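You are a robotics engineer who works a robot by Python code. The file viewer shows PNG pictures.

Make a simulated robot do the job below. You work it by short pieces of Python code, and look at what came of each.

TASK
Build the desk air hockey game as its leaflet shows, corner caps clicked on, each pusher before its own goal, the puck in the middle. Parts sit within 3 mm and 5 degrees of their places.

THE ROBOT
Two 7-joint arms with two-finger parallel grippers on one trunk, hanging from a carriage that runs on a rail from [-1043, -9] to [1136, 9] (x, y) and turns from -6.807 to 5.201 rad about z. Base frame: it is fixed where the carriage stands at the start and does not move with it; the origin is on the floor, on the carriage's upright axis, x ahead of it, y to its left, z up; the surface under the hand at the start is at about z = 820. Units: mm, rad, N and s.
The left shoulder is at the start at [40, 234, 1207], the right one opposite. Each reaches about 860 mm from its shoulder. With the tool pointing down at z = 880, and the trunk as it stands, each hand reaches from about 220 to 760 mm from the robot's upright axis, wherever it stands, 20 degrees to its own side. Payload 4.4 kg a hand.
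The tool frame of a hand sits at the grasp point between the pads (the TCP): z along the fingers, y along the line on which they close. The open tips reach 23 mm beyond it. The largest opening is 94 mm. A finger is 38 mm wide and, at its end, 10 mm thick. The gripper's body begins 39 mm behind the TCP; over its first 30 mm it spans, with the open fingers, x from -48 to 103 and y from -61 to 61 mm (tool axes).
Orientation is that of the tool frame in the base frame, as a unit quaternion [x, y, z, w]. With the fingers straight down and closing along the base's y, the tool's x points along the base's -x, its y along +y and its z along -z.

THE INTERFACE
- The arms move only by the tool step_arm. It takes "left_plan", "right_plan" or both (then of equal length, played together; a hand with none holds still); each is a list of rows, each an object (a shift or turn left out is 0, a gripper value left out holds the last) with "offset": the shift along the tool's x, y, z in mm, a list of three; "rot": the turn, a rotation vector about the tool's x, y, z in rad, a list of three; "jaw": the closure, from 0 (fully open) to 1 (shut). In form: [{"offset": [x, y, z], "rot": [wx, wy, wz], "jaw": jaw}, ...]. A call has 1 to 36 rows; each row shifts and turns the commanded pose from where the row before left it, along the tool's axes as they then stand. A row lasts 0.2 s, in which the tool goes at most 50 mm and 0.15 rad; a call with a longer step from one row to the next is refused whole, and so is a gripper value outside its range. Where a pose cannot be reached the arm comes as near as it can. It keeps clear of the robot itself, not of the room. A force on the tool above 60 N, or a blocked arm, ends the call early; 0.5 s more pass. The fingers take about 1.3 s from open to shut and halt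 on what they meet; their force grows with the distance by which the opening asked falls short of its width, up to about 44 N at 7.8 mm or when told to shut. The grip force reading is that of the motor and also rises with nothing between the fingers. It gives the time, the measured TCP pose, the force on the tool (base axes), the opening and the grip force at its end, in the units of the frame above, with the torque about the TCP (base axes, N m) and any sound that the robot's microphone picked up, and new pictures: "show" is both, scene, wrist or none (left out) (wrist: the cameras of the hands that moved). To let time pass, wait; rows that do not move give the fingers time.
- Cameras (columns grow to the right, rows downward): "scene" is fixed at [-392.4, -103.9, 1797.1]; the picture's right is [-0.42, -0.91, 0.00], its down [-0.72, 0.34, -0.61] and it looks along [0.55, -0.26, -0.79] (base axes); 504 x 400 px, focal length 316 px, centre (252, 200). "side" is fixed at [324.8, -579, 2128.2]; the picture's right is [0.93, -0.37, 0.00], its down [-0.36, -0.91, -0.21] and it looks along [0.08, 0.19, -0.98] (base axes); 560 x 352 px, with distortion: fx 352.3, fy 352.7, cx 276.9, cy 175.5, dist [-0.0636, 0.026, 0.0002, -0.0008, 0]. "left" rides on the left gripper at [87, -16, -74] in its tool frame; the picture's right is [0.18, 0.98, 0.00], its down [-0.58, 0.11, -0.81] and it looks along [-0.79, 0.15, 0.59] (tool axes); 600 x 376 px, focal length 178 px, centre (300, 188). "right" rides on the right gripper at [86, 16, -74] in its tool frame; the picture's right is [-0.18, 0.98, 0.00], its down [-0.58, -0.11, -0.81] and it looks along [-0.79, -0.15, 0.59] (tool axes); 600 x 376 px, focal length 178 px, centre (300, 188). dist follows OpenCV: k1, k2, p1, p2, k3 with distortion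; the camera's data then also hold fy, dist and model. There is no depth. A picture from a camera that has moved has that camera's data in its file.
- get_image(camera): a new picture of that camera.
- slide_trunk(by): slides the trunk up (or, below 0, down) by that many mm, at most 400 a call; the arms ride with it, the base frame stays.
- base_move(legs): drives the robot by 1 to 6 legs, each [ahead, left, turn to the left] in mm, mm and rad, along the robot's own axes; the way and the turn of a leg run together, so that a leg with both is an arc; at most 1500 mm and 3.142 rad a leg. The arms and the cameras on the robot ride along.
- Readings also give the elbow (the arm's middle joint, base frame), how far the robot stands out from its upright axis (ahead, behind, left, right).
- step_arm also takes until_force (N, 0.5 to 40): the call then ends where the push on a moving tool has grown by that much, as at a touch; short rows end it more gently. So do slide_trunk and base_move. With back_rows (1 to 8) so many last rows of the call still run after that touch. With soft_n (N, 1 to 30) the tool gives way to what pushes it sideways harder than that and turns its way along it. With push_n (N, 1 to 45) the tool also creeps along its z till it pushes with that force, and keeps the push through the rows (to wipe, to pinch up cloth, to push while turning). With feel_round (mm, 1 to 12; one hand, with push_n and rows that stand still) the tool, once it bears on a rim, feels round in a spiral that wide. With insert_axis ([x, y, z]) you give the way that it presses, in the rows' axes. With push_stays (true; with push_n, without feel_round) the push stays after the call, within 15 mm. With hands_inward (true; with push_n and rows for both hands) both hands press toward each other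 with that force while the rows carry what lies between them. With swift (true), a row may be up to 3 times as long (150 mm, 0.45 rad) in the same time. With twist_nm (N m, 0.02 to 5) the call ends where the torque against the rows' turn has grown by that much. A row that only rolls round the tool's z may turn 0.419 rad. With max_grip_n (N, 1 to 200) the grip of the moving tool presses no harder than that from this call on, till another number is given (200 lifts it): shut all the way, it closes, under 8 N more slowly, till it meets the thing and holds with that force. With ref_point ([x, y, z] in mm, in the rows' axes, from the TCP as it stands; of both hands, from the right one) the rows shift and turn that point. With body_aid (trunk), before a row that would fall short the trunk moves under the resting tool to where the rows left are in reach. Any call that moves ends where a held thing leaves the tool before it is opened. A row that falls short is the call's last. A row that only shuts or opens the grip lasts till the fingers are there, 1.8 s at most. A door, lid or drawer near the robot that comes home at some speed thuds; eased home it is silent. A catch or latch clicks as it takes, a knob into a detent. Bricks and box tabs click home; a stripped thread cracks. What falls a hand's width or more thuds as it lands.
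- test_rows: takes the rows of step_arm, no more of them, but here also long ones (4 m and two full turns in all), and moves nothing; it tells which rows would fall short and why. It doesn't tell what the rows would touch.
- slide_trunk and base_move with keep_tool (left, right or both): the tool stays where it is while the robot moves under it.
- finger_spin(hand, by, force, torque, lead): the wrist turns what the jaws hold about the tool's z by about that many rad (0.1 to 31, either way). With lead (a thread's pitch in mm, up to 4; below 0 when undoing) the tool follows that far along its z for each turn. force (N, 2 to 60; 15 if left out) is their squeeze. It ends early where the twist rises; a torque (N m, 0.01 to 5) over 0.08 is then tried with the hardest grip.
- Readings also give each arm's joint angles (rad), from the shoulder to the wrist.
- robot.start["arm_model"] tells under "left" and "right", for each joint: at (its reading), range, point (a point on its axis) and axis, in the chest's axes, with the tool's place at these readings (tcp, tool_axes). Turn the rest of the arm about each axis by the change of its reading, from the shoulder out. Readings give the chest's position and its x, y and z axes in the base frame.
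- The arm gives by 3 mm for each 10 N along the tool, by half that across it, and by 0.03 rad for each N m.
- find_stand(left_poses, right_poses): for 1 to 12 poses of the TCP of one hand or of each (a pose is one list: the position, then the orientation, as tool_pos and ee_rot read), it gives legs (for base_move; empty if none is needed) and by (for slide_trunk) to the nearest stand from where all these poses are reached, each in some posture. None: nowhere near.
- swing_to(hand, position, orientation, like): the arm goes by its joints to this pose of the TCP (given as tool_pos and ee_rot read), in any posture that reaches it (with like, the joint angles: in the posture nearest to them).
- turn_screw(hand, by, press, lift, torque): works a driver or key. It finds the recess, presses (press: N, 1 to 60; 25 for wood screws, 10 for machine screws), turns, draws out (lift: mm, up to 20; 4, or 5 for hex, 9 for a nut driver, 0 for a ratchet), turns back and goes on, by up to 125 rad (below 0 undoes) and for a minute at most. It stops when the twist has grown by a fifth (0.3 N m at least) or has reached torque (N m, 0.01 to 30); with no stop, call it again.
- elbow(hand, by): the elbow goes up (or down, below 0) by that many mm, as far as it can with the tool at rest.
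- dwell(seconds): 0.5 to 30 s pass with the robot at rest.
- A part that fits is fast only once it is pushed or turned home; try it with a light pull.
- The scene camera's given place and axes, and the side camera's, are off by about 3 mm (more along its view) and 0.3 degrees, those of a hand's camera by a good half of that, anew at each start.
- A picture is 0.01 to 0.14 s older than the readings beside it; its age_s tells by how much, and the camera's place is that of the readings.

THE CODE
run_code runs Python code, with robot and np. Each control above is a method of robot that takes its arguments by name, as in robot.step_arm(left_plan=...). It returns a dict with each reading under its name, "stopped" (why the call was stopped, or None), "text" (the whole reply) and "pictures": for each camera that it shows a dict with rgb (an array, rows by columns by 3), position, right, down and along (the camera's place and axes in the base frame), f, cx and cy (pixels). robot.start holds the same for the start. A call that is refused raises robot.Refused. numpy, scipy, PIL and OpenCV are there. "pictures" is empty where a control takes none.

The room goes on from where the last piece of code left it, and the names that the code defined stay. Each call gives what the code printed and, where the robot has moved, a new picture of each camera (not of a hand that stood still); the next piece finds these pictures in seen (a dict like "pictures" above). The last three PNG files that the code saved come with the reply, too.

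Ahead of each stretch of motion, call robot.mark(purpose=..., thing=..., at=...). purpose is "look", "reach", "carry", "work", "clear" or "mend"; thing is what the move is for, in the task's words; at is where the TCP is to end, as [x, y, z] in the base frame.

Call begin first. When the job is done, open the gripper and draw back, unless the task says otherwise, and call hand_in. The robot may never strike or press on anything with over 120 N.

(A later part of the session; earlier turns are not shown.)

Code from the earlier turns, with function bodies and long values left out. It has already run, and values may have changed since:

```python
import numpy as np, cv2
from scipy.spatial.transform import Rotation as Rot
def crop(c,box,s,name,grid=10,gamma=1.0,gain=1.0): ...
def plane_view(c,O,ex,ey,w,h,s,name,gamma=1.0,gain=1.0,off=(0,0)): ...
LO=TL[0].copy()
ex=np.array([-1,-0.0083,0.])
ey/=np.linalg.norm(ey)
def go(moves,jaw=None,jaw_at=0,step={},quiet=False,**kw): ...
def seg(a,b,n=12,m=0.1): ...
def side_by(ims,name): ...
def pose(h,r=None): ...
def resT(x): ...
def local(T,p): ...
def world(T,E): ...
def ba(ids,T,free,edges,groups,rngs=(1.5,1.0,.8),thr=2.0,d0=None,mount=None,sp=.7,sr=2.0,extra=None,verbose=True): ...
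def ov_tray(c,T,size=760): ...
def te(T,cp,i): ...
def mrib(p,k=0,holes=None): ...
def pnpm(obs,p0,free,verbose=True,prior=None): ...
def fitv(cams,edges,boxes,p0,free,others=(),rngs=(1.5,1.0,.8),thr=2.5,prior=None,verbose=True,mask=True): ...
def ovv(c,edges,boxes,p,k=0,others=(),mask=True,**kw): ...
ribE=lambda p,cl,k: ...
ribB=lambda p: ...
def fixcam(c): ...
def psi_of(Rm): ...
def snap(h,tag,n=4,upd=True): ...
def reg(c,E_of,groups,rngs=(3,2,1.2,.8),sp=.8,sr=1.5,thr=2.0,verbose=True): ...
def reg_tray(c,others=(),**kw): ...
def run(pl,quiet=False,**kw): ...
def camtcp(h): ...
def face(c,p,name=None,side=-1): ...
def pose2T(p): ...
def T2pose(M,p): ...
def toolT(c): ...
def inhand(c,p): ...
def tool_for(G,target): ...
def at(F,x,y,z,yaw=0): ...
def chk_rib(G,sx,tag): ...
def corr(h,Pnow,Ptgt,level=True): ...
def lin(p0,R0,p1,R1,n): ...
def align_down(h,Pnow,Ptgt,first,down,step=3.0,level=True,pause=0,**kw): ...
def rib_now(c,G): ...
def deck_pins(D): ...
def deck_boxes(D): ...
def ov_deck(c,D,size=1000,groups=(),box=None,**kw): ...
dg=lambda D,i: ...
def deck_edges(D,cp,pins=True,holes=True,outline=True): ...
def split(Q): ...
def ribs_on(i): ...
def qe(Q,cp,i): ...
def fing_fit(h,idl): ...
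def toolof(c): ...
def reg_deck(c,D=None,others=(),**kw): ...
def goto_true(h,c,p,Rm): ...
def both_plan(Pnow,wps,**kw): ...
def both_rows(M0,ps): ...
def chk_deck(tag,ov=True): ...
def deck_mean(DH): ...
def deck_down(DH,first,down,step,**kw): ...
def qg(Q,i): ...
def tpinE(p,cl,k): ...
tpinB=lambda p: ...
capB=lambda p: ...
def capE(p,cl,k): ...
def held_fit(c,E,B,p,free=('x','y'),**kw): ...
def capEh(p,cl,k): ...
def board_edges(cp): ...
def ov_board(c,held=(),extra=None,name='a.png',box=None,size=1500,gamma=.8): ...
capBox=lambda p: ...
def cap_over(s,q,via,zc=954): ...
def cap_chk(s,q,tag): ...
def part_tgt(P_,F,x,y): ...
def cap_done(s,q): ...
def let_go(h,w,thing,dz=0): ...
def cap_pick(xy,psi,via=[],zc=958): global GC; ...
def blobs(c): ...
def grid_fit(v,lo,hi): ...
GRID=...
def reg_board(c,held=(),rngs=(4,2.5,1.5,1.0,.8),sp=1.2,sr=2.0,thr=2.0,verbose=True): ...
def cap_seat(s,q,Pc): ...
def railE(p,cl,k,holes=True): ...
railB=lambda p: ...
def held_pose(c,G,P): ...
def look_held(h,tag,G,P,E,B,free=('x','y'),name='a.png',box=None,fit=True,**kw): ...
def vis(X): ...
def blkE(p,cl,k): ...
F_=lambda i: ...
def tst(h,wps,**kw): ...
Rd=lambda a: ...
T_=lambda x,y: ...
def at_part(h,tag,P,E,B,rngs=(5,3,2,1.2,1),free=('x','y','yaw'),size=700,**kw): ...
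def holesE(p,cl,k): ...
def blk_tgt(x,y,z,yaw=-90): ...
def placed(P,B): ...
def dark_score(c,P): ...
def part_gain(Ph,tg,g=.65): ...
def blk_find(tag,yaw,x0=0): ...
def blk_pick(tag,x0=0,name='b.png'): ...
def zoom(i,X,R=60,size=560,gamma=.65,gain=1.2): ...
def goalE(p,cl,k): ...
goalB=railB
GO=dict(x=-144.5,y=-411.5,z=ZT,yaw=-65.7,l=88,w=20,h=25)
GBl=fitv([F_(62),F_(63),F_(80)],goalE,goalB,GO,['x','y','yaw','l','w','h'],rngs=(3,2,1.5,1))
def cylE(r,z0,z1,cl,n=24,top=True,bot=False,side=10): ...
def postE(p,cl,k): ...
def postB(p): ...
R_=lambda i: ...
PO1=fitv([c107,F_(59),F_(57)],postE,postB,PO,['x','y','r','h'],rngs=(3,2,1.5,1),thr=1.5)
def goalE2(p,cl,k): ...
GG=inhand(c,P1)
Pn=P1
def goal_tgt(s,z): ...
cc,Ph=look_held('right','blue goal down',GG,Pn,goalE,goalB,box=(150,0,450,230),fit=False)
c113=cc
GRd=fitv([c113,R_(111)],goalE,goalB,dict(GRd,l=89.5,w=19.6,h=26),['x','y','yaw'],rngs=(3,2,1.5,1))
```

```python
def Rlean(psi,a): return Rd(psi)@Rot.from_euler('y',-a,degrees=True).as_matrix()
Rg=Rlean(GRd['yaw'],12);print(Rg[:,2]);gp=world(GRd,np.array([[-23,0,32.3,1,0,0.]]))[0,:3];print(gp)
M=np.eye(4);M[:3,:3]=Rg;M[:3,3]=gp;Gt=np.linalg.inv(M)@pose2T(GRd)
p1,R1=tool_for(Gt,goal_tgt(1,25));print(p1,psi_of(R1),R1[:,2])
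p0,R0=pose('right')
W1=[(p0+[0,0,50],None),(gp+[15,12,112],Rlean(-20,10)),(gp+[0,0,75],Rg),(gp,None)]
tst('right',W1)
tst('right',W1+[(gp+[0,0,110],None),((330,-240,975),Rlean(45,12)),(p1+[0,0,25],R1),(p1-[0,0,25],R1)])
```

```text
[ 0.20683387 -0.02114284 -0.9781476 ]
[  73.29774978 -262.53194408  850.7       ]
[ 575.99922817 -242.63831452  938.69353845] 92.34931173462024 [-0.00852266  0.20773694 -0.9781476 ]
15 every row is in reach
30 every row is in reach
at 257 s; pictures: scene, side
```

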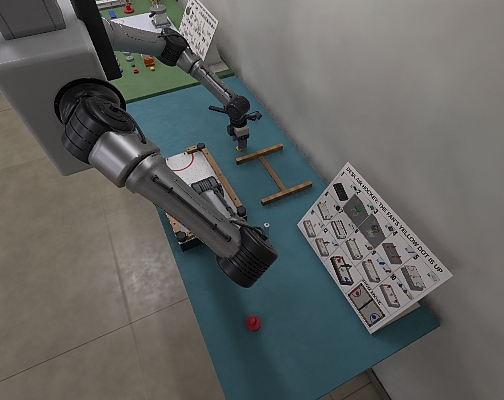

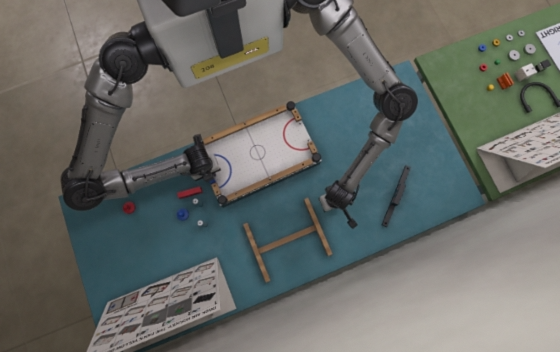

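```python
let_go('right',38,'blue goal')
p0,R0=pose('right')
robot.mark(purpose='reach',thing='red goal',at=gp.round(1).tolist())
r=go({'right':[(p0+[0,0,50],None),(gp+[15,12,112],Rlean(-20,10)),(gp+[0,0,80],Rg),(gp+[0,0,38],None)]},blend=25)
c,Pn,G=at_part('right','over red goal',GRd,goalE,goalB,rngs=(4,3,2,1.2,1))
Pp=fitv([c],postE,postB,PO1,['x','y'],rngs=(3,2,1.5,1),thr=1.5)
print('post in tool',(np.linalg.inv(toolT(c))@[Pp['x'],Pp['y'],909+38,1]).round(1),(np.linalg.inv(toolT(c))@[Pp['x'],Pp['y'],889+38,1]).round(1))
```

```text
t 261.6 stopped: None
  right [73.3, -261.7, 887.5] psi -6.08 z [ 0.208 -0.027 -0.978] F [-0.2, -0.7, 0.4] T [-0.03, 0.03, 0.01] w 38.3 g 0.0
     q [1.03, 1.15, -2.166, 2.023, 0.691, -0.599, -0.126] elbow [-171.1, -194.1, 1289.4]
  off aim right [ 0.   0.8 -1.2] [-0.28 -0.06 -0.3 ]
snap 114 over red goal tcp [  73.  -262.   888.3] psi -6.07 z [ 0.2074 -0.0281] | filter [  73.2 -262.2  888.4]
{'x': 101.03, 'y': -263.44, 'z': 818.4, 'yaw': -6.36, 'l': 89.5, 'w': 19.6, 'h': 26.0} n [71] med 0.15
  in hand [-12.83   2.    74.17] rx -179.71 ry -12.08 yaw -179.77
numpy/_core/fromnumeric.py:3860: RuntimeWarning: Mean of empty slice.
  return _methods._mean(a, axis=axis, dtype=dtype,
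numpy/_core/_methods.py:144: RuntimeWarning: invalid value encountered in scalar divide
  ret = ret.dtype.type(ret / rcount)
{'x': 118.65, 'y': -317.59, 'z': 818.4, 'yaw': 0.0, 'r': 8.98, 'h': 90.5, 'ph': 10.0} n [0] med nan
post in tool [-62.5 -50.7 -46.4   1. ] [-58.3 -50.6 -26.8   1. ]
at 262 s; pictures: scene, right, side, a.png
```

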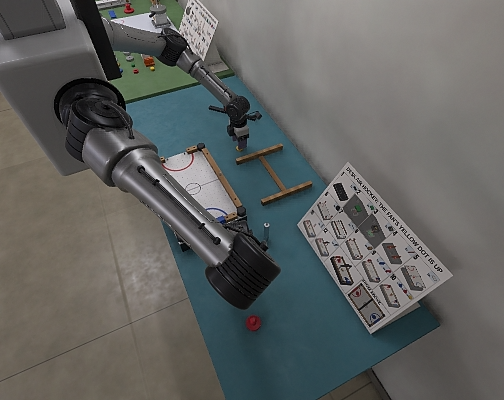

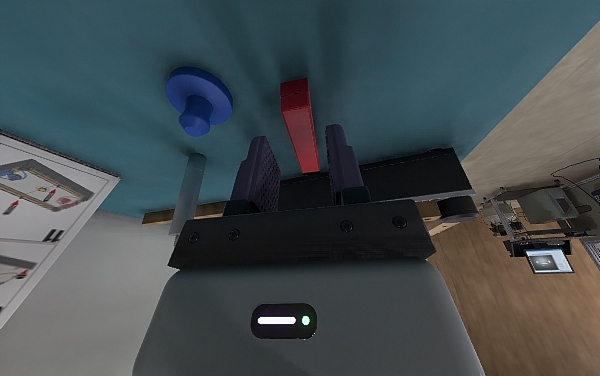

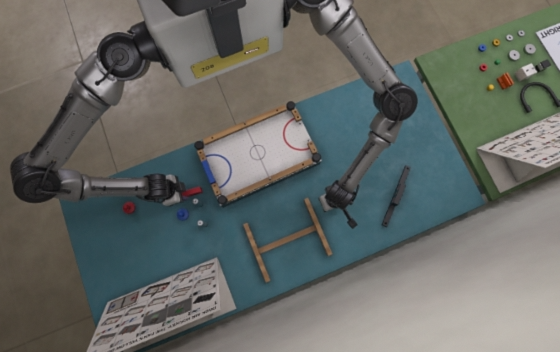

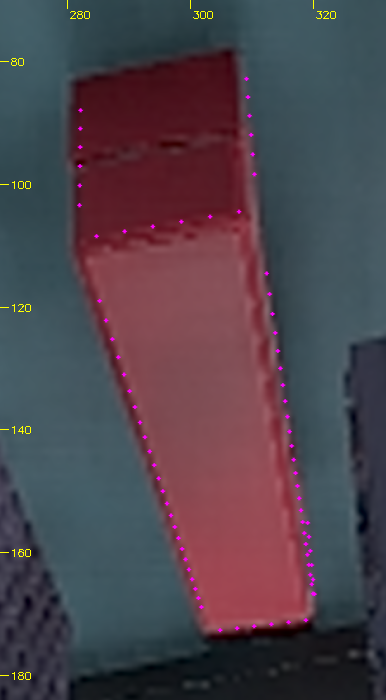

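```python
c114=c
def goalE3(p,cl,k):
    l,w,h=p['l']/2,p['w']/2,p['h'];b=.45;E=[]
    sx=np.sign(cl[0]) if abs(cl[0])>l else 0;sy=np.sign(cl[1]) if abs(cl[1])>w+1 else 0
    for s in(1,-1):
        if s==sx:E.append(seg([s*l,-w,0],[s*l,w,0],10,.15))
        else:E.append(seg([s*(l-b),-w,h-b],[s*(l-b),w,h-b],10,.2))
        if s==sy:E+=[seg([q*l,s*w,0],[q*(l-16),s*w,0],6,.15) for q in(1,-1)]
        else:E.append(seg([-l,s*(w-b),h-b],[l,s*(w-b),h-b],24,.06))
    for s in(1,-1):
        for q in(1,-1):
            if (s==sx)!=(q==sy):E.append(seg([s*(l-.1),q*(w-.1),0],[s*(l-.1),q*(w-.1),h],7,.1))
    return np.vstack(E)
nob=lambda p:[]
for cams,P in(([c114,c113,R_(111)],dict(GRd,x=98,y=-264,yaw=-6.2,h=28,l=88,w=20)),([F_(62),F_(63),F_(80),F_(108)],dict(GBl,h=28,l=88,w=20))):
    Q_=fitv(cams,goalE3,nob,P,['x','y','z','yaw','l','w','h'],rngs=(4,3,2,1.5,1),thr=1.5)
    if len(cams)==3:GRd2=Q_
side_by([ovv(c114,goalE3,nob,GRd2,size=700),ovv(c113,goalE3,nob,GRd2,size=700),ovv(F_(108),goalE3,nob,Q_,size=700)],'a.png')
```

```text
{'x': 98.42, 'y': -263.29, 'z': 820.03, 'yaw': -6.45, 'l': 87.02, 'w': 18.84, 'h': 27.77} n [66, 70, 70] med 0.14
{'x': -145.35, 'y': -409.99, 'z': 819.88, 'yaw': -65.45, 'l': 88.32, 'w': 19.87, 'h': 27.15} n [52, 53, 69, 62] med 0.34
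at 262 s; pictures: a.png
```

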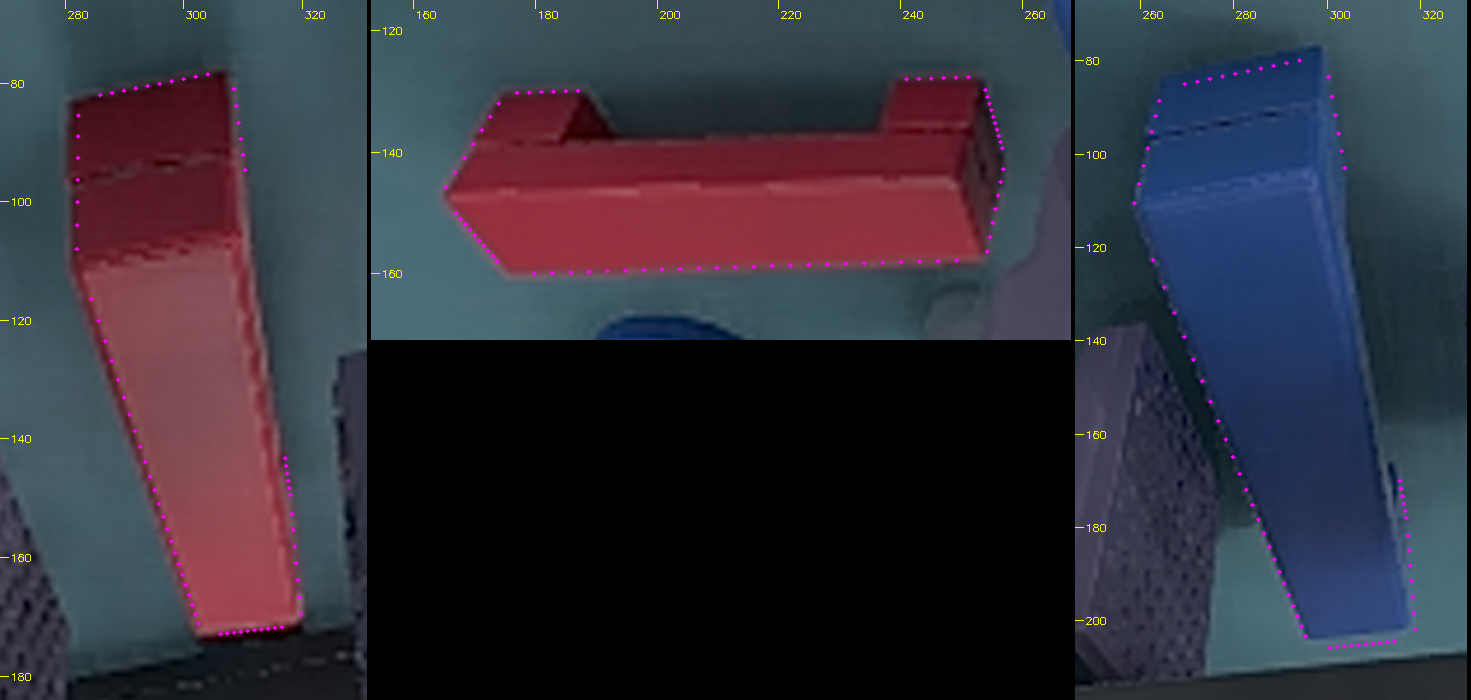

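```python
p0,R0=pose('right')
r=go({'right':[(p0+[1.2,1.2,-37],None)]})
assert not r['stopped']
r=run({'right_plan':[{'jaw':1.0}]})
c=snap('right','red goal held');cGr=c
def goalE4(p,cl,k):
    l,w,h=p['l']/2,p['w']/2,p['h'];s=np.sign(cl[0]);b=.7
    E=[seg([s*l,-w,0],[s*l,w,0],10,.15),seg([-s*(l-b),-w,h-b],[-s*(l-b),w,h-b],8,.3)]
    E+=[seg([s*(l-.1),q*(w-.1),0],[s*(l-.1),q*(w-.1),h],8,.1) for q in(1,-1) if q*cl[1]<w]
    return np.vstack(E)
GO.update(l=88,h=28,w=19.8)
P=dict(GO,x=GRd2['x'],y=GRd2['y'],z=819.5,yaw=psi_of(toolof(c)[1]));G=inhand(c,P);G[1,3]=.2;P=held_pose(c,G,GO)
P1=fitv([c],goalE4,nob,P,['x','y'],rngs=(4,3,2,1.5,1),mask=False,thr=1.5)
P2=fitv([c],goalE4,nob,P1,['x','y','z'],rngs=(3,2,1.5,1),mask=False,thr=1.5)
for P in(P1,P2):print(inhand(c,P)[:3,3].round(2))
ovv(c,goalE4,nob,P2,name='a.png',size=1000,mask=False,gamma=.6)
```

```text
t 262.6 stopped: None
  right [73.0, -260.8, 851.2] psi -6.08 z [ 0.208 -0.027 -0.978] F [-0.5, -0.5, 1.0] T [0.01, 0.02, 0.01] w 38.3 g 0.1
     q [0.942, 1.082, -2.143, 1.915, 0.642, -0.541, -0.086] elbow [-155.9, -201.6, 1264.2]
  off aim right [-1.4  0.2 -0.2] [-0.24 -0.05 -0.27]
t 263.5 stopped: None
  right [72.9, -260.7, 851.3] psi -6.08 z [ 0.208 -0.027 -0.978] F [0.3, 0.3, 0.0] T [-0.01, -0.01, 0.02] w 19.6 g 44.1
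     q [0.942, 1.082, -2.143, 1.915, 0.642, -0.541, -0.086] elbow [-155.9, -201.6, 1264.2]
  >> left_mean force [0.11, 0.02, -0.07]
  >> right_mean force [0.13, 0.07, 0.15]
  off aim right [-1.3  0.3 -0. ] [-0.23 -0.05 -0.25]
snap 115 red goal held tcp [  74.6 -261.4  851.8] psi -6.19 z [ 0.2078 -0.0292] | filter [  74.1 -261.   851.4]
{'x': 100.57, 'y': -264.42, 'z': 819.5, 'yaw': -6.19, 'l': 88.0, 'w': 19.8, 'h': 28.0, 'hs': 13.0, 'rx': 0.0, 'ry': 0.0} n [25] med 0.06
{'x': 100.18, 'y': -264.25, 'z': 819.91, 'yaw': -6.19, 'l': 88.0, 'w': 19.8, 'h': 28.0, 'hs': 13.0, 'rx': 0.0, 'ry': 0.0} n [25] med 0.10
[-1.876e+01  2.000e-02  3.708e+01]
[-18.45   0.15  36.6 ]
at 264 s; pictures: scene, right, side, a.png
```

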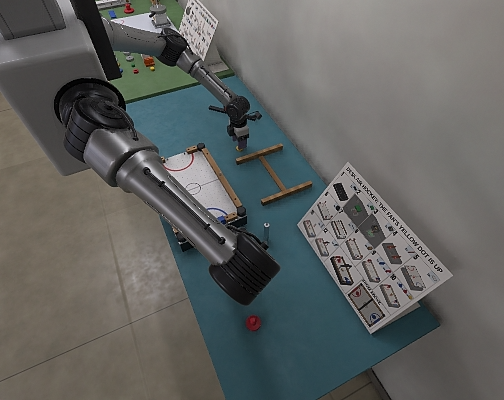

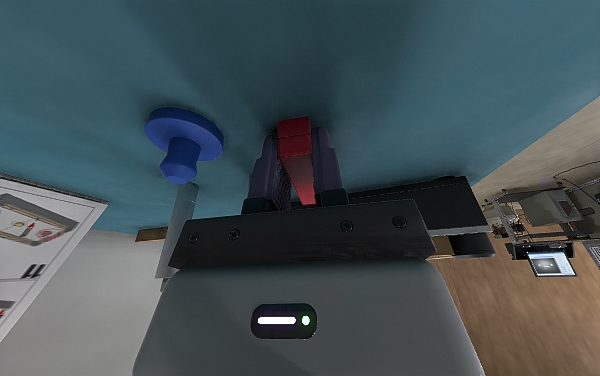

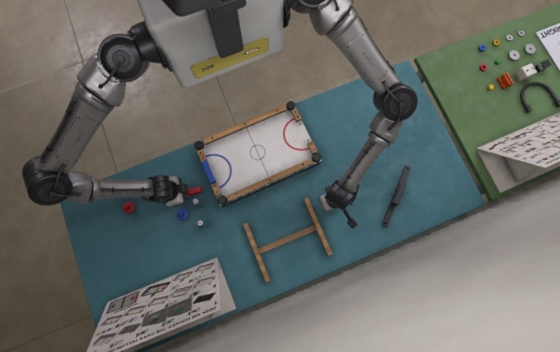

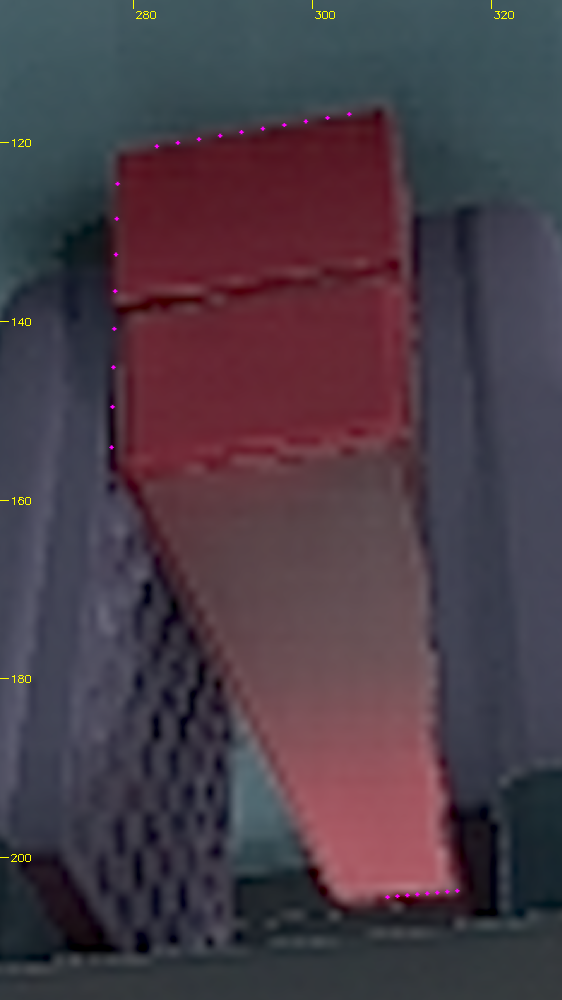

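```python
GG=inhand(c,P1);GG[1,3]=.12;Pn=P1
p1,R1=tool_for(GG,goal_tgt(1,25));p0,R0=pose('right');print(p1,psi_of(R1))
robot.mark(purpose='carry',thing='red goal',at=(p1-[0,0,25]).round(1).tolist())
r=go({'right':[(p0+[0,4,118],None),((330,-240,975),Rlean(45,12)),(p1+[0,0,24],R1),(p1,R1)]},blend=25)
cc,Ph=look_held('right','red goal over pins',GG,Pn,goalE,goalB,box=(150,0,450,230),fit=False)
```

```text
[ 576.00235462 -245.76304719  938.7145366 ] 92.34931173462024
t 267.6 stopped: None
  right [579.6, -244.4, 937.5] psi 92.18 z [ 0.002  0.211 -0.977] F [0.6, -0.6, -0.8] T [0.02, 0.03, 0.0] w 19.3 g 43.8
     q [1.1, -0.253, -2.032, 1.442, 1.351, -1.152, -1.354] elbow [286.8, -351.9, 1222.9]
  off aim right [ 3.6  1.4 -1.2] [ 0.07 -0.17 -0.21]
snap 116 red goal over pins tcp [ 579.2 -244.3  939.1] psi 92.02 z [-1.000e-04  2.098e-01] | filter [ 577.7 -245.1  938.6]
  reg [-1.2 -1.3 -1.7  2.1 -0.8  0.3] sd [0.1 0.1 0.1 0.8 0.7 0.3] edges 85 dots 99 med 0.14 tcp [ 577.9 -245.5  937.6] psi 92.05 z [0.0007 0.2118]
part in deck frame [191.14   0.26  23.95] yaw 89.68 rx -0.09 ry -0.11 in hand [-18.76   0.12  37.08]
at 268 s; pictures: scene, right, side, a.png
```

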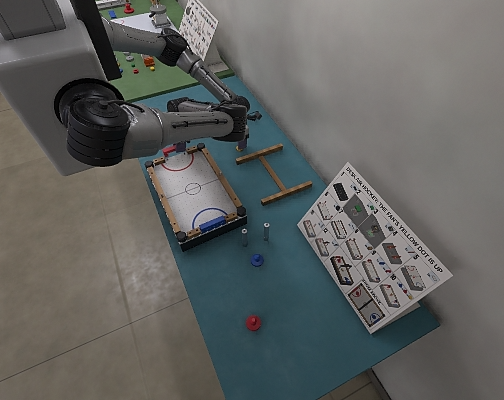

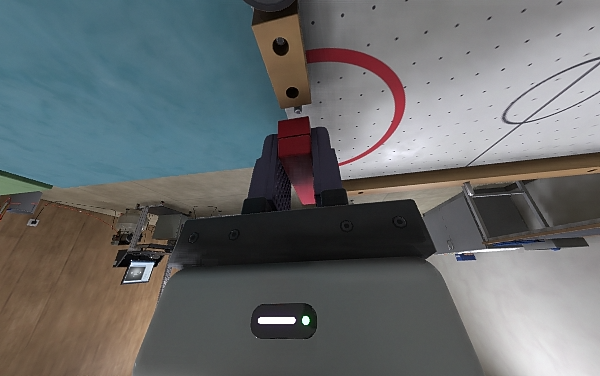

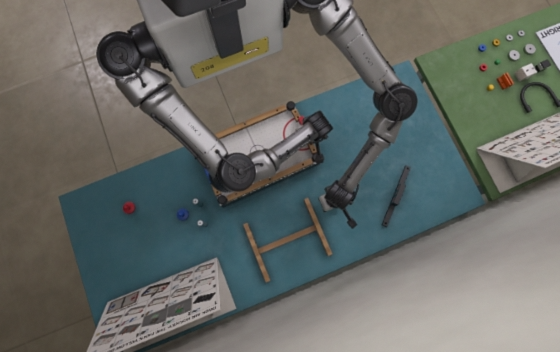

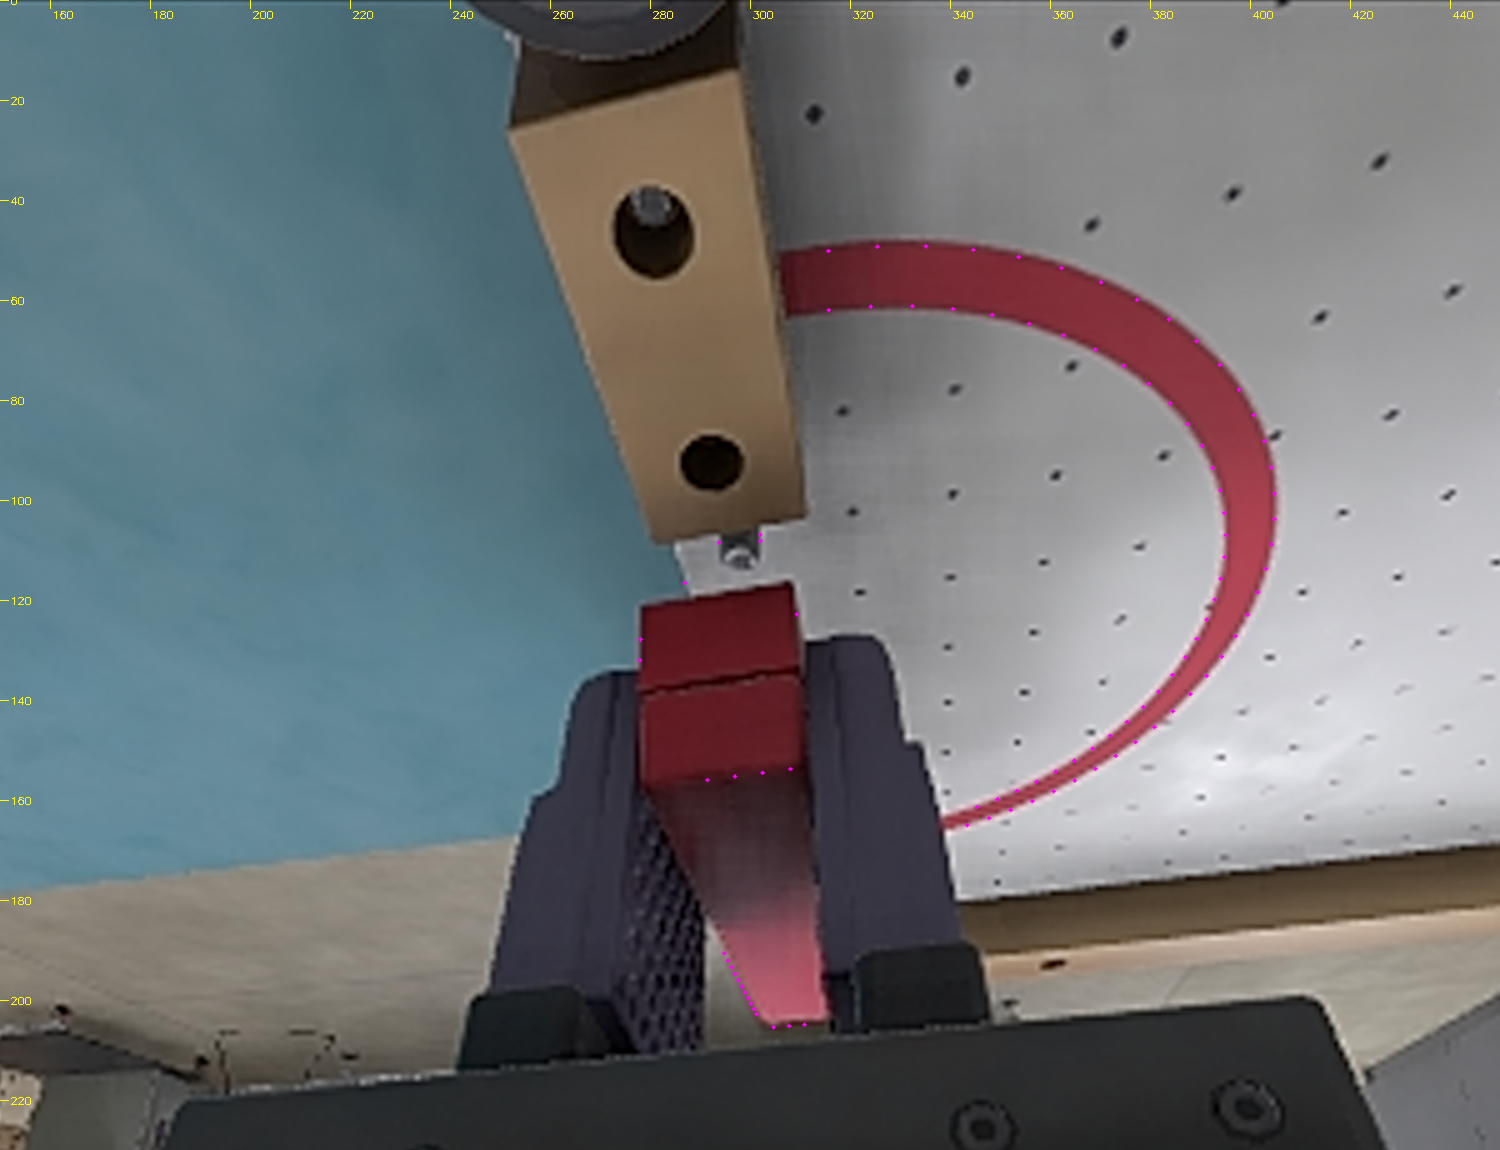

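```python
r=align_down('right',Ph,part_gain(Ph,goal_tgt(1,0),.85),3,26,step=4,level=False,until_force=4)
cc,Ph=look_held('right','red goal down',GG,Pn,goalE,goalB,box=(150,0,450,230),fit=False)
```

```text
shift [-1.81 -0.3  -3.  ] turn [ 0. -0. -0.]
t 269.2 stopped: stopped in row 6 (right hand): the force on the tool changed by as much as was asked; the commanded pose now lies on the row's line, as far along as the tool got
  right [575.0, -244.9, 925.3] psi 92.00 z [-0.001  0.208 -0.978] F [0.5, -0.7, 1.1] T [-0.01, 0.01, -0.02] w 19.3 g 43.6
     q [1.079, -0.246, -2.044, 1.415, 1.34, -1.138, -1.375] elbow [281.5, -349.3, 1213.4]
snap 117 red goal down tcp [ 577.  -246.6  925.1] psi 91.95 z [0.001 0.21 ] | filter [ 576.3 -246.   925.2]
  reg [-2.9 -1.8 -0.7  2.1  0.4  0.1] sd [0.1 0.1 0.1 0.8 0.7 0.3] edges 77 dots 96 med 0.12 tcp [ 574.  -248.3  924.6] psi 91.95 z [0.0005 0.2121]
part in deck frame [187.13  -2.34  10.95] yaw 89.58 rx -0.06 ry -0.13 in hand [-18.76   0.12  37.08]
at 269 s; pictures: scene, right, side, a.png
```

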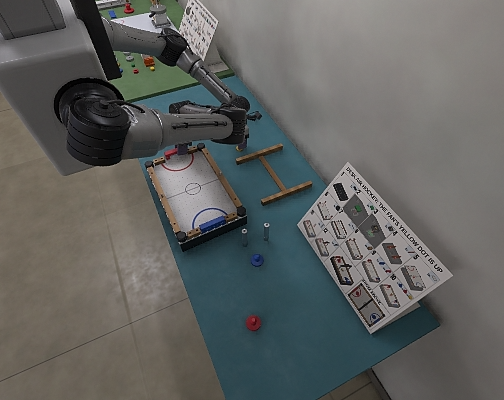

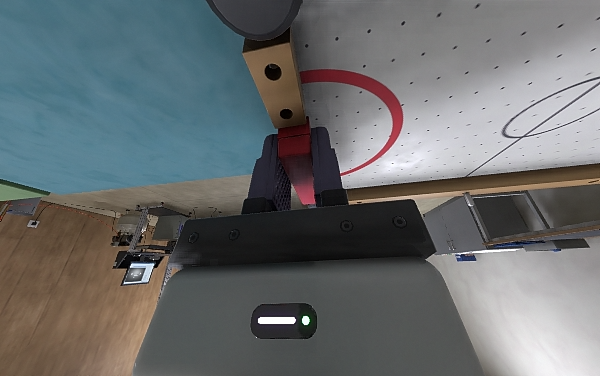

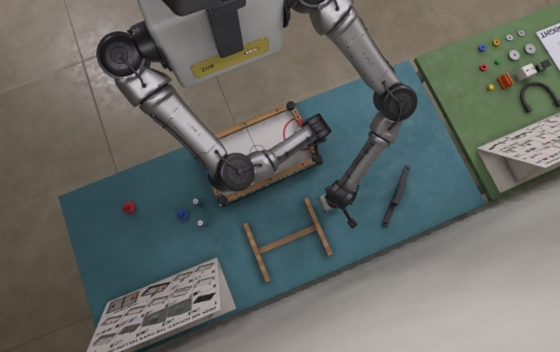

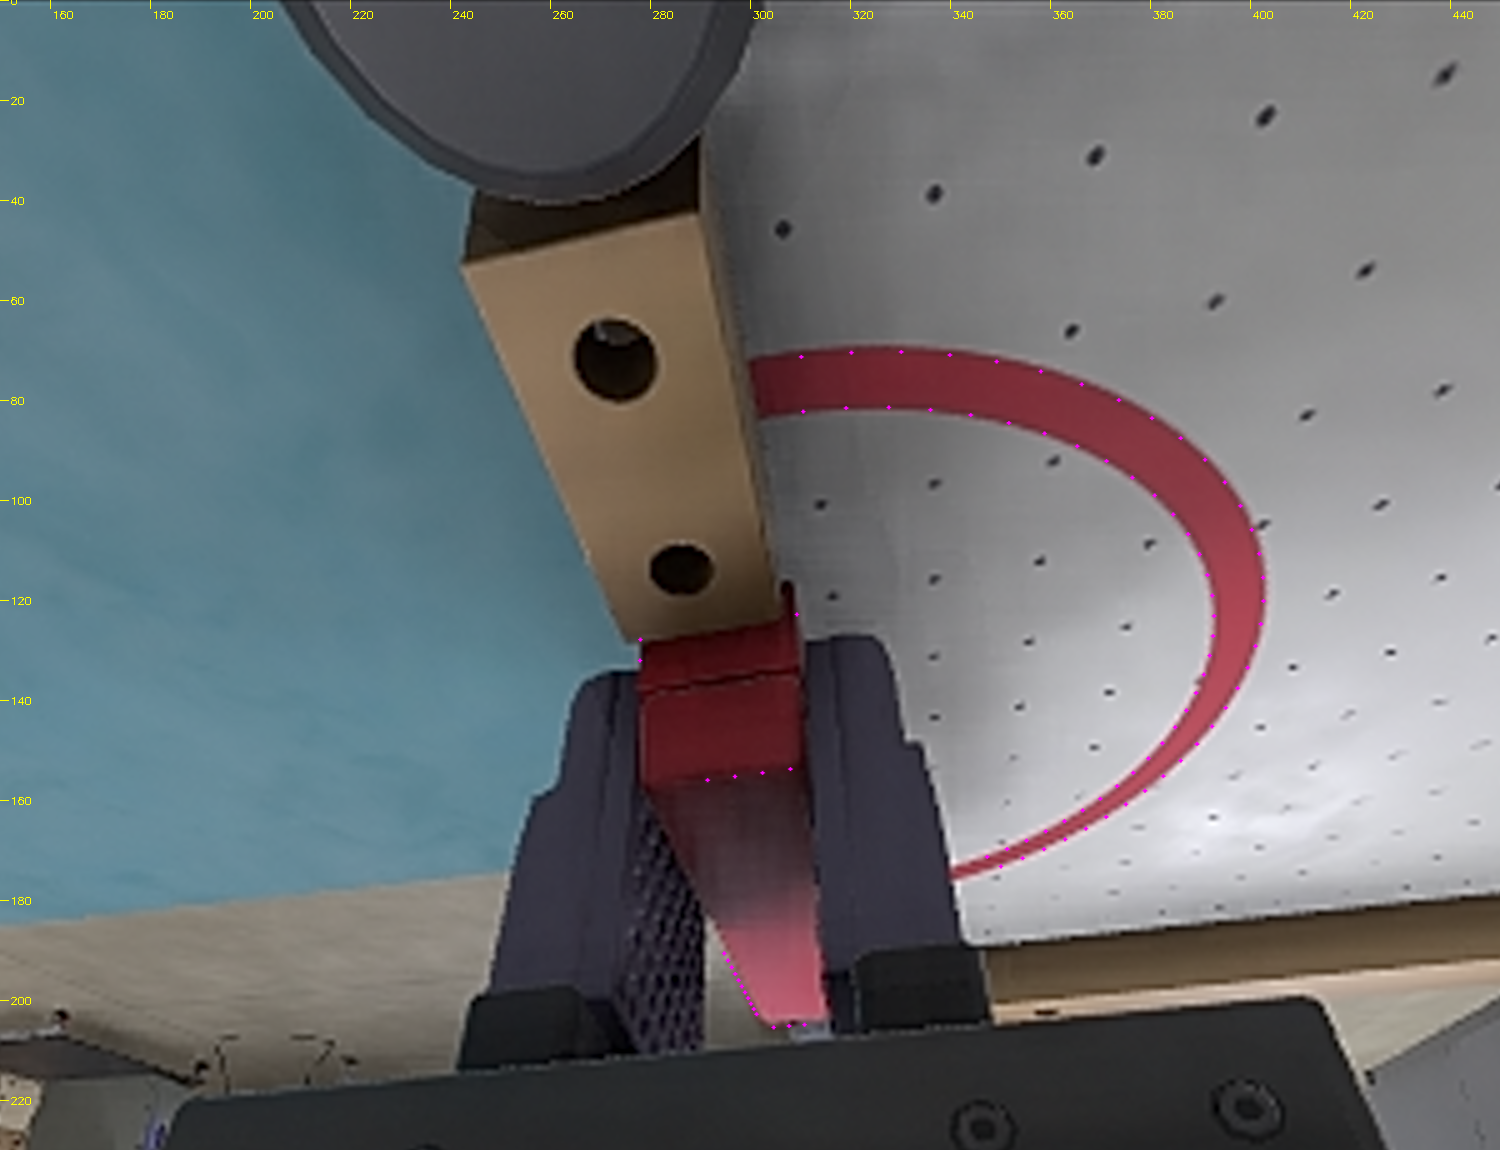

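```python
r=align_down('right',Ph,part_gain(Ph,goal_tgt(1,0),.8),0,14,step=3,level=False,until_force=5)
cc,Ph=look_held('right','red goal down',GG,Pn,goalE,goalB,box=(150,0,450,230),fit=False)
```

```text
shift [1.42 1.94 0.  ] turn [ 0.  0. -0.]
t 271.2 stopped: stopped in row 6 (right hand): the force on the tool changed by as much as was asked; the commanded pose now lies on the row's line, as far along as the tool got
  right [576.2, -244.8, 913.5] psi 92.00 z [-0.001  0.208 -0.978] F [0.6, 0.3, 1.1] T [0.0, -0.01, 0.03] w 19.3 g 44.4
     q [1.056, -0.253, -2.054, 1.386, 1.33, -1.127, -1.388] elbow [286.8, -344.2, 1207.4]
snap 118 red goal down tcp [ 577.5 -244.7  913.2] psi 92.04 z [0.0009 0.2121] | filter [ 577.  -244.7  913.3]
  reg [-2.4 -1.6  0.5  0.5  0.2 -1.2] sd [0.1 0.1 0.1 0.8 0.6 0.3] edges 79 dots 91 med 0.13 tcp [ 575.3 -246.3  913.7] psi 91.97 z [0.0009 0.2126]
part in deck frame [ 1.8847e+02 -3.8000e-01  4.0000e-02] yaw 89.60 rx -0.09 ry -0.16 in hand [-18.76   0.12  37.08]
at 271 s; pictures: scene, right, side, a.png
```

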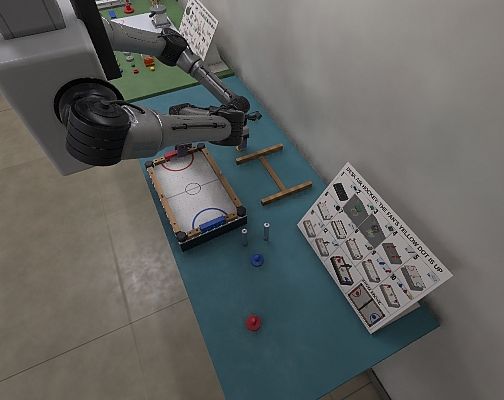

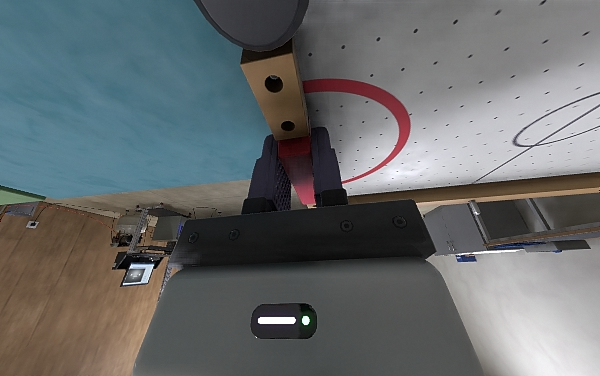

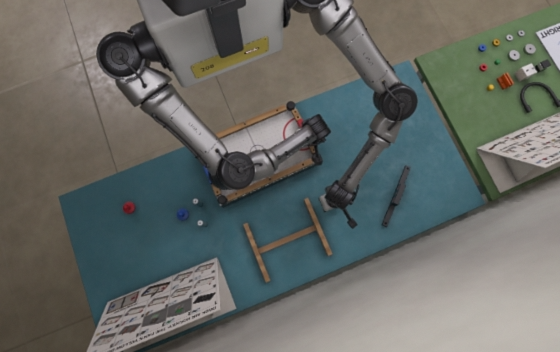

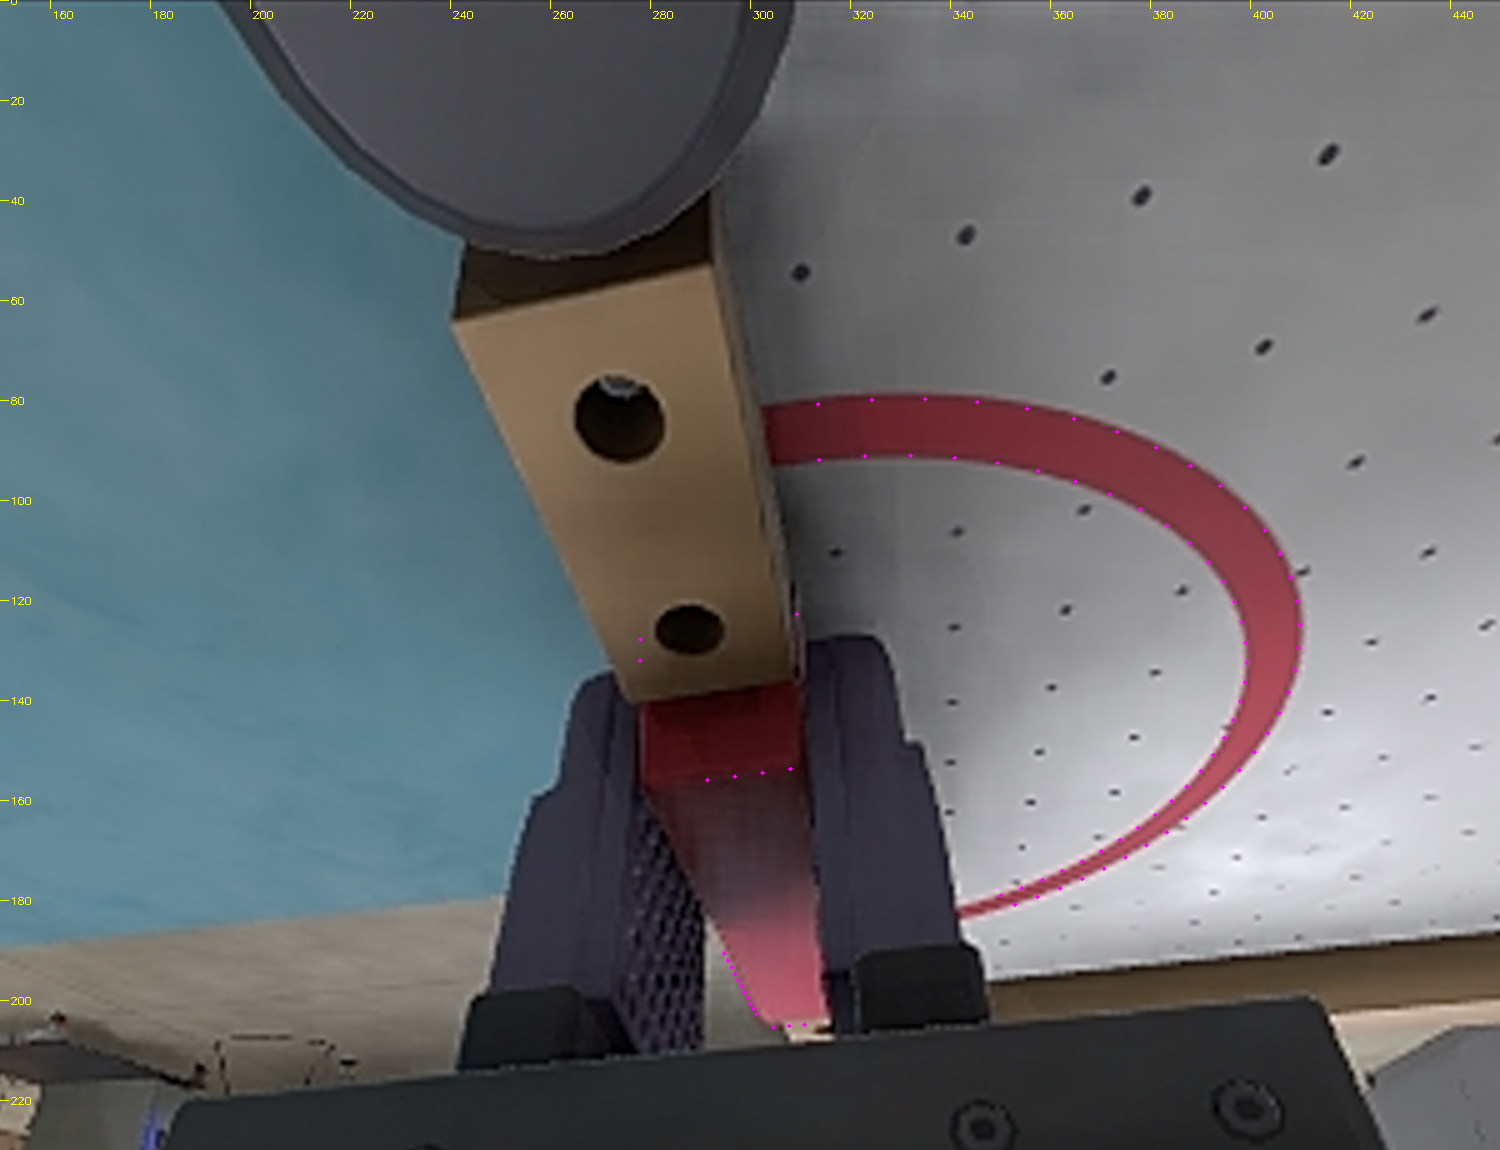

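```python
placed(goal_tgt(1,0),goalB)
crop(F_(110),(115,200,215,290),11,'a.png',gamma=.7,gain=1.2)
im=plane_view(F_(54),LO,ex,ey,125,85,11,'b.png',off=(298,217),gamma=.7,gain=1.2)
im=plane_view(F_(80),LO,ex,ey,125,85,11,'c.png',off=(298,217),gamma=.7,gain=1.2)
print(np.unique(GRID[:,0].round(1)),np.unique(GRID[:,1].round(1)))
```

```text
[-172.7 -158.3 -143.9 -129.5 -115.1 -100.7  -86.3  -72.   -57.6  -43.2
  -28.8  -14.4   14.4   28.8   43.2   57.6   72.    86.3  100.7  115.1
  129.5  143.9  158.3  172.7] [-94.6 -78.8 -63.1 -47.3 -31.5 -15.8   0.   15.8  31.5  47.3  63.1  78.8
  94.6]
at 271 s; pictures: a.png, b.png, c.png
```

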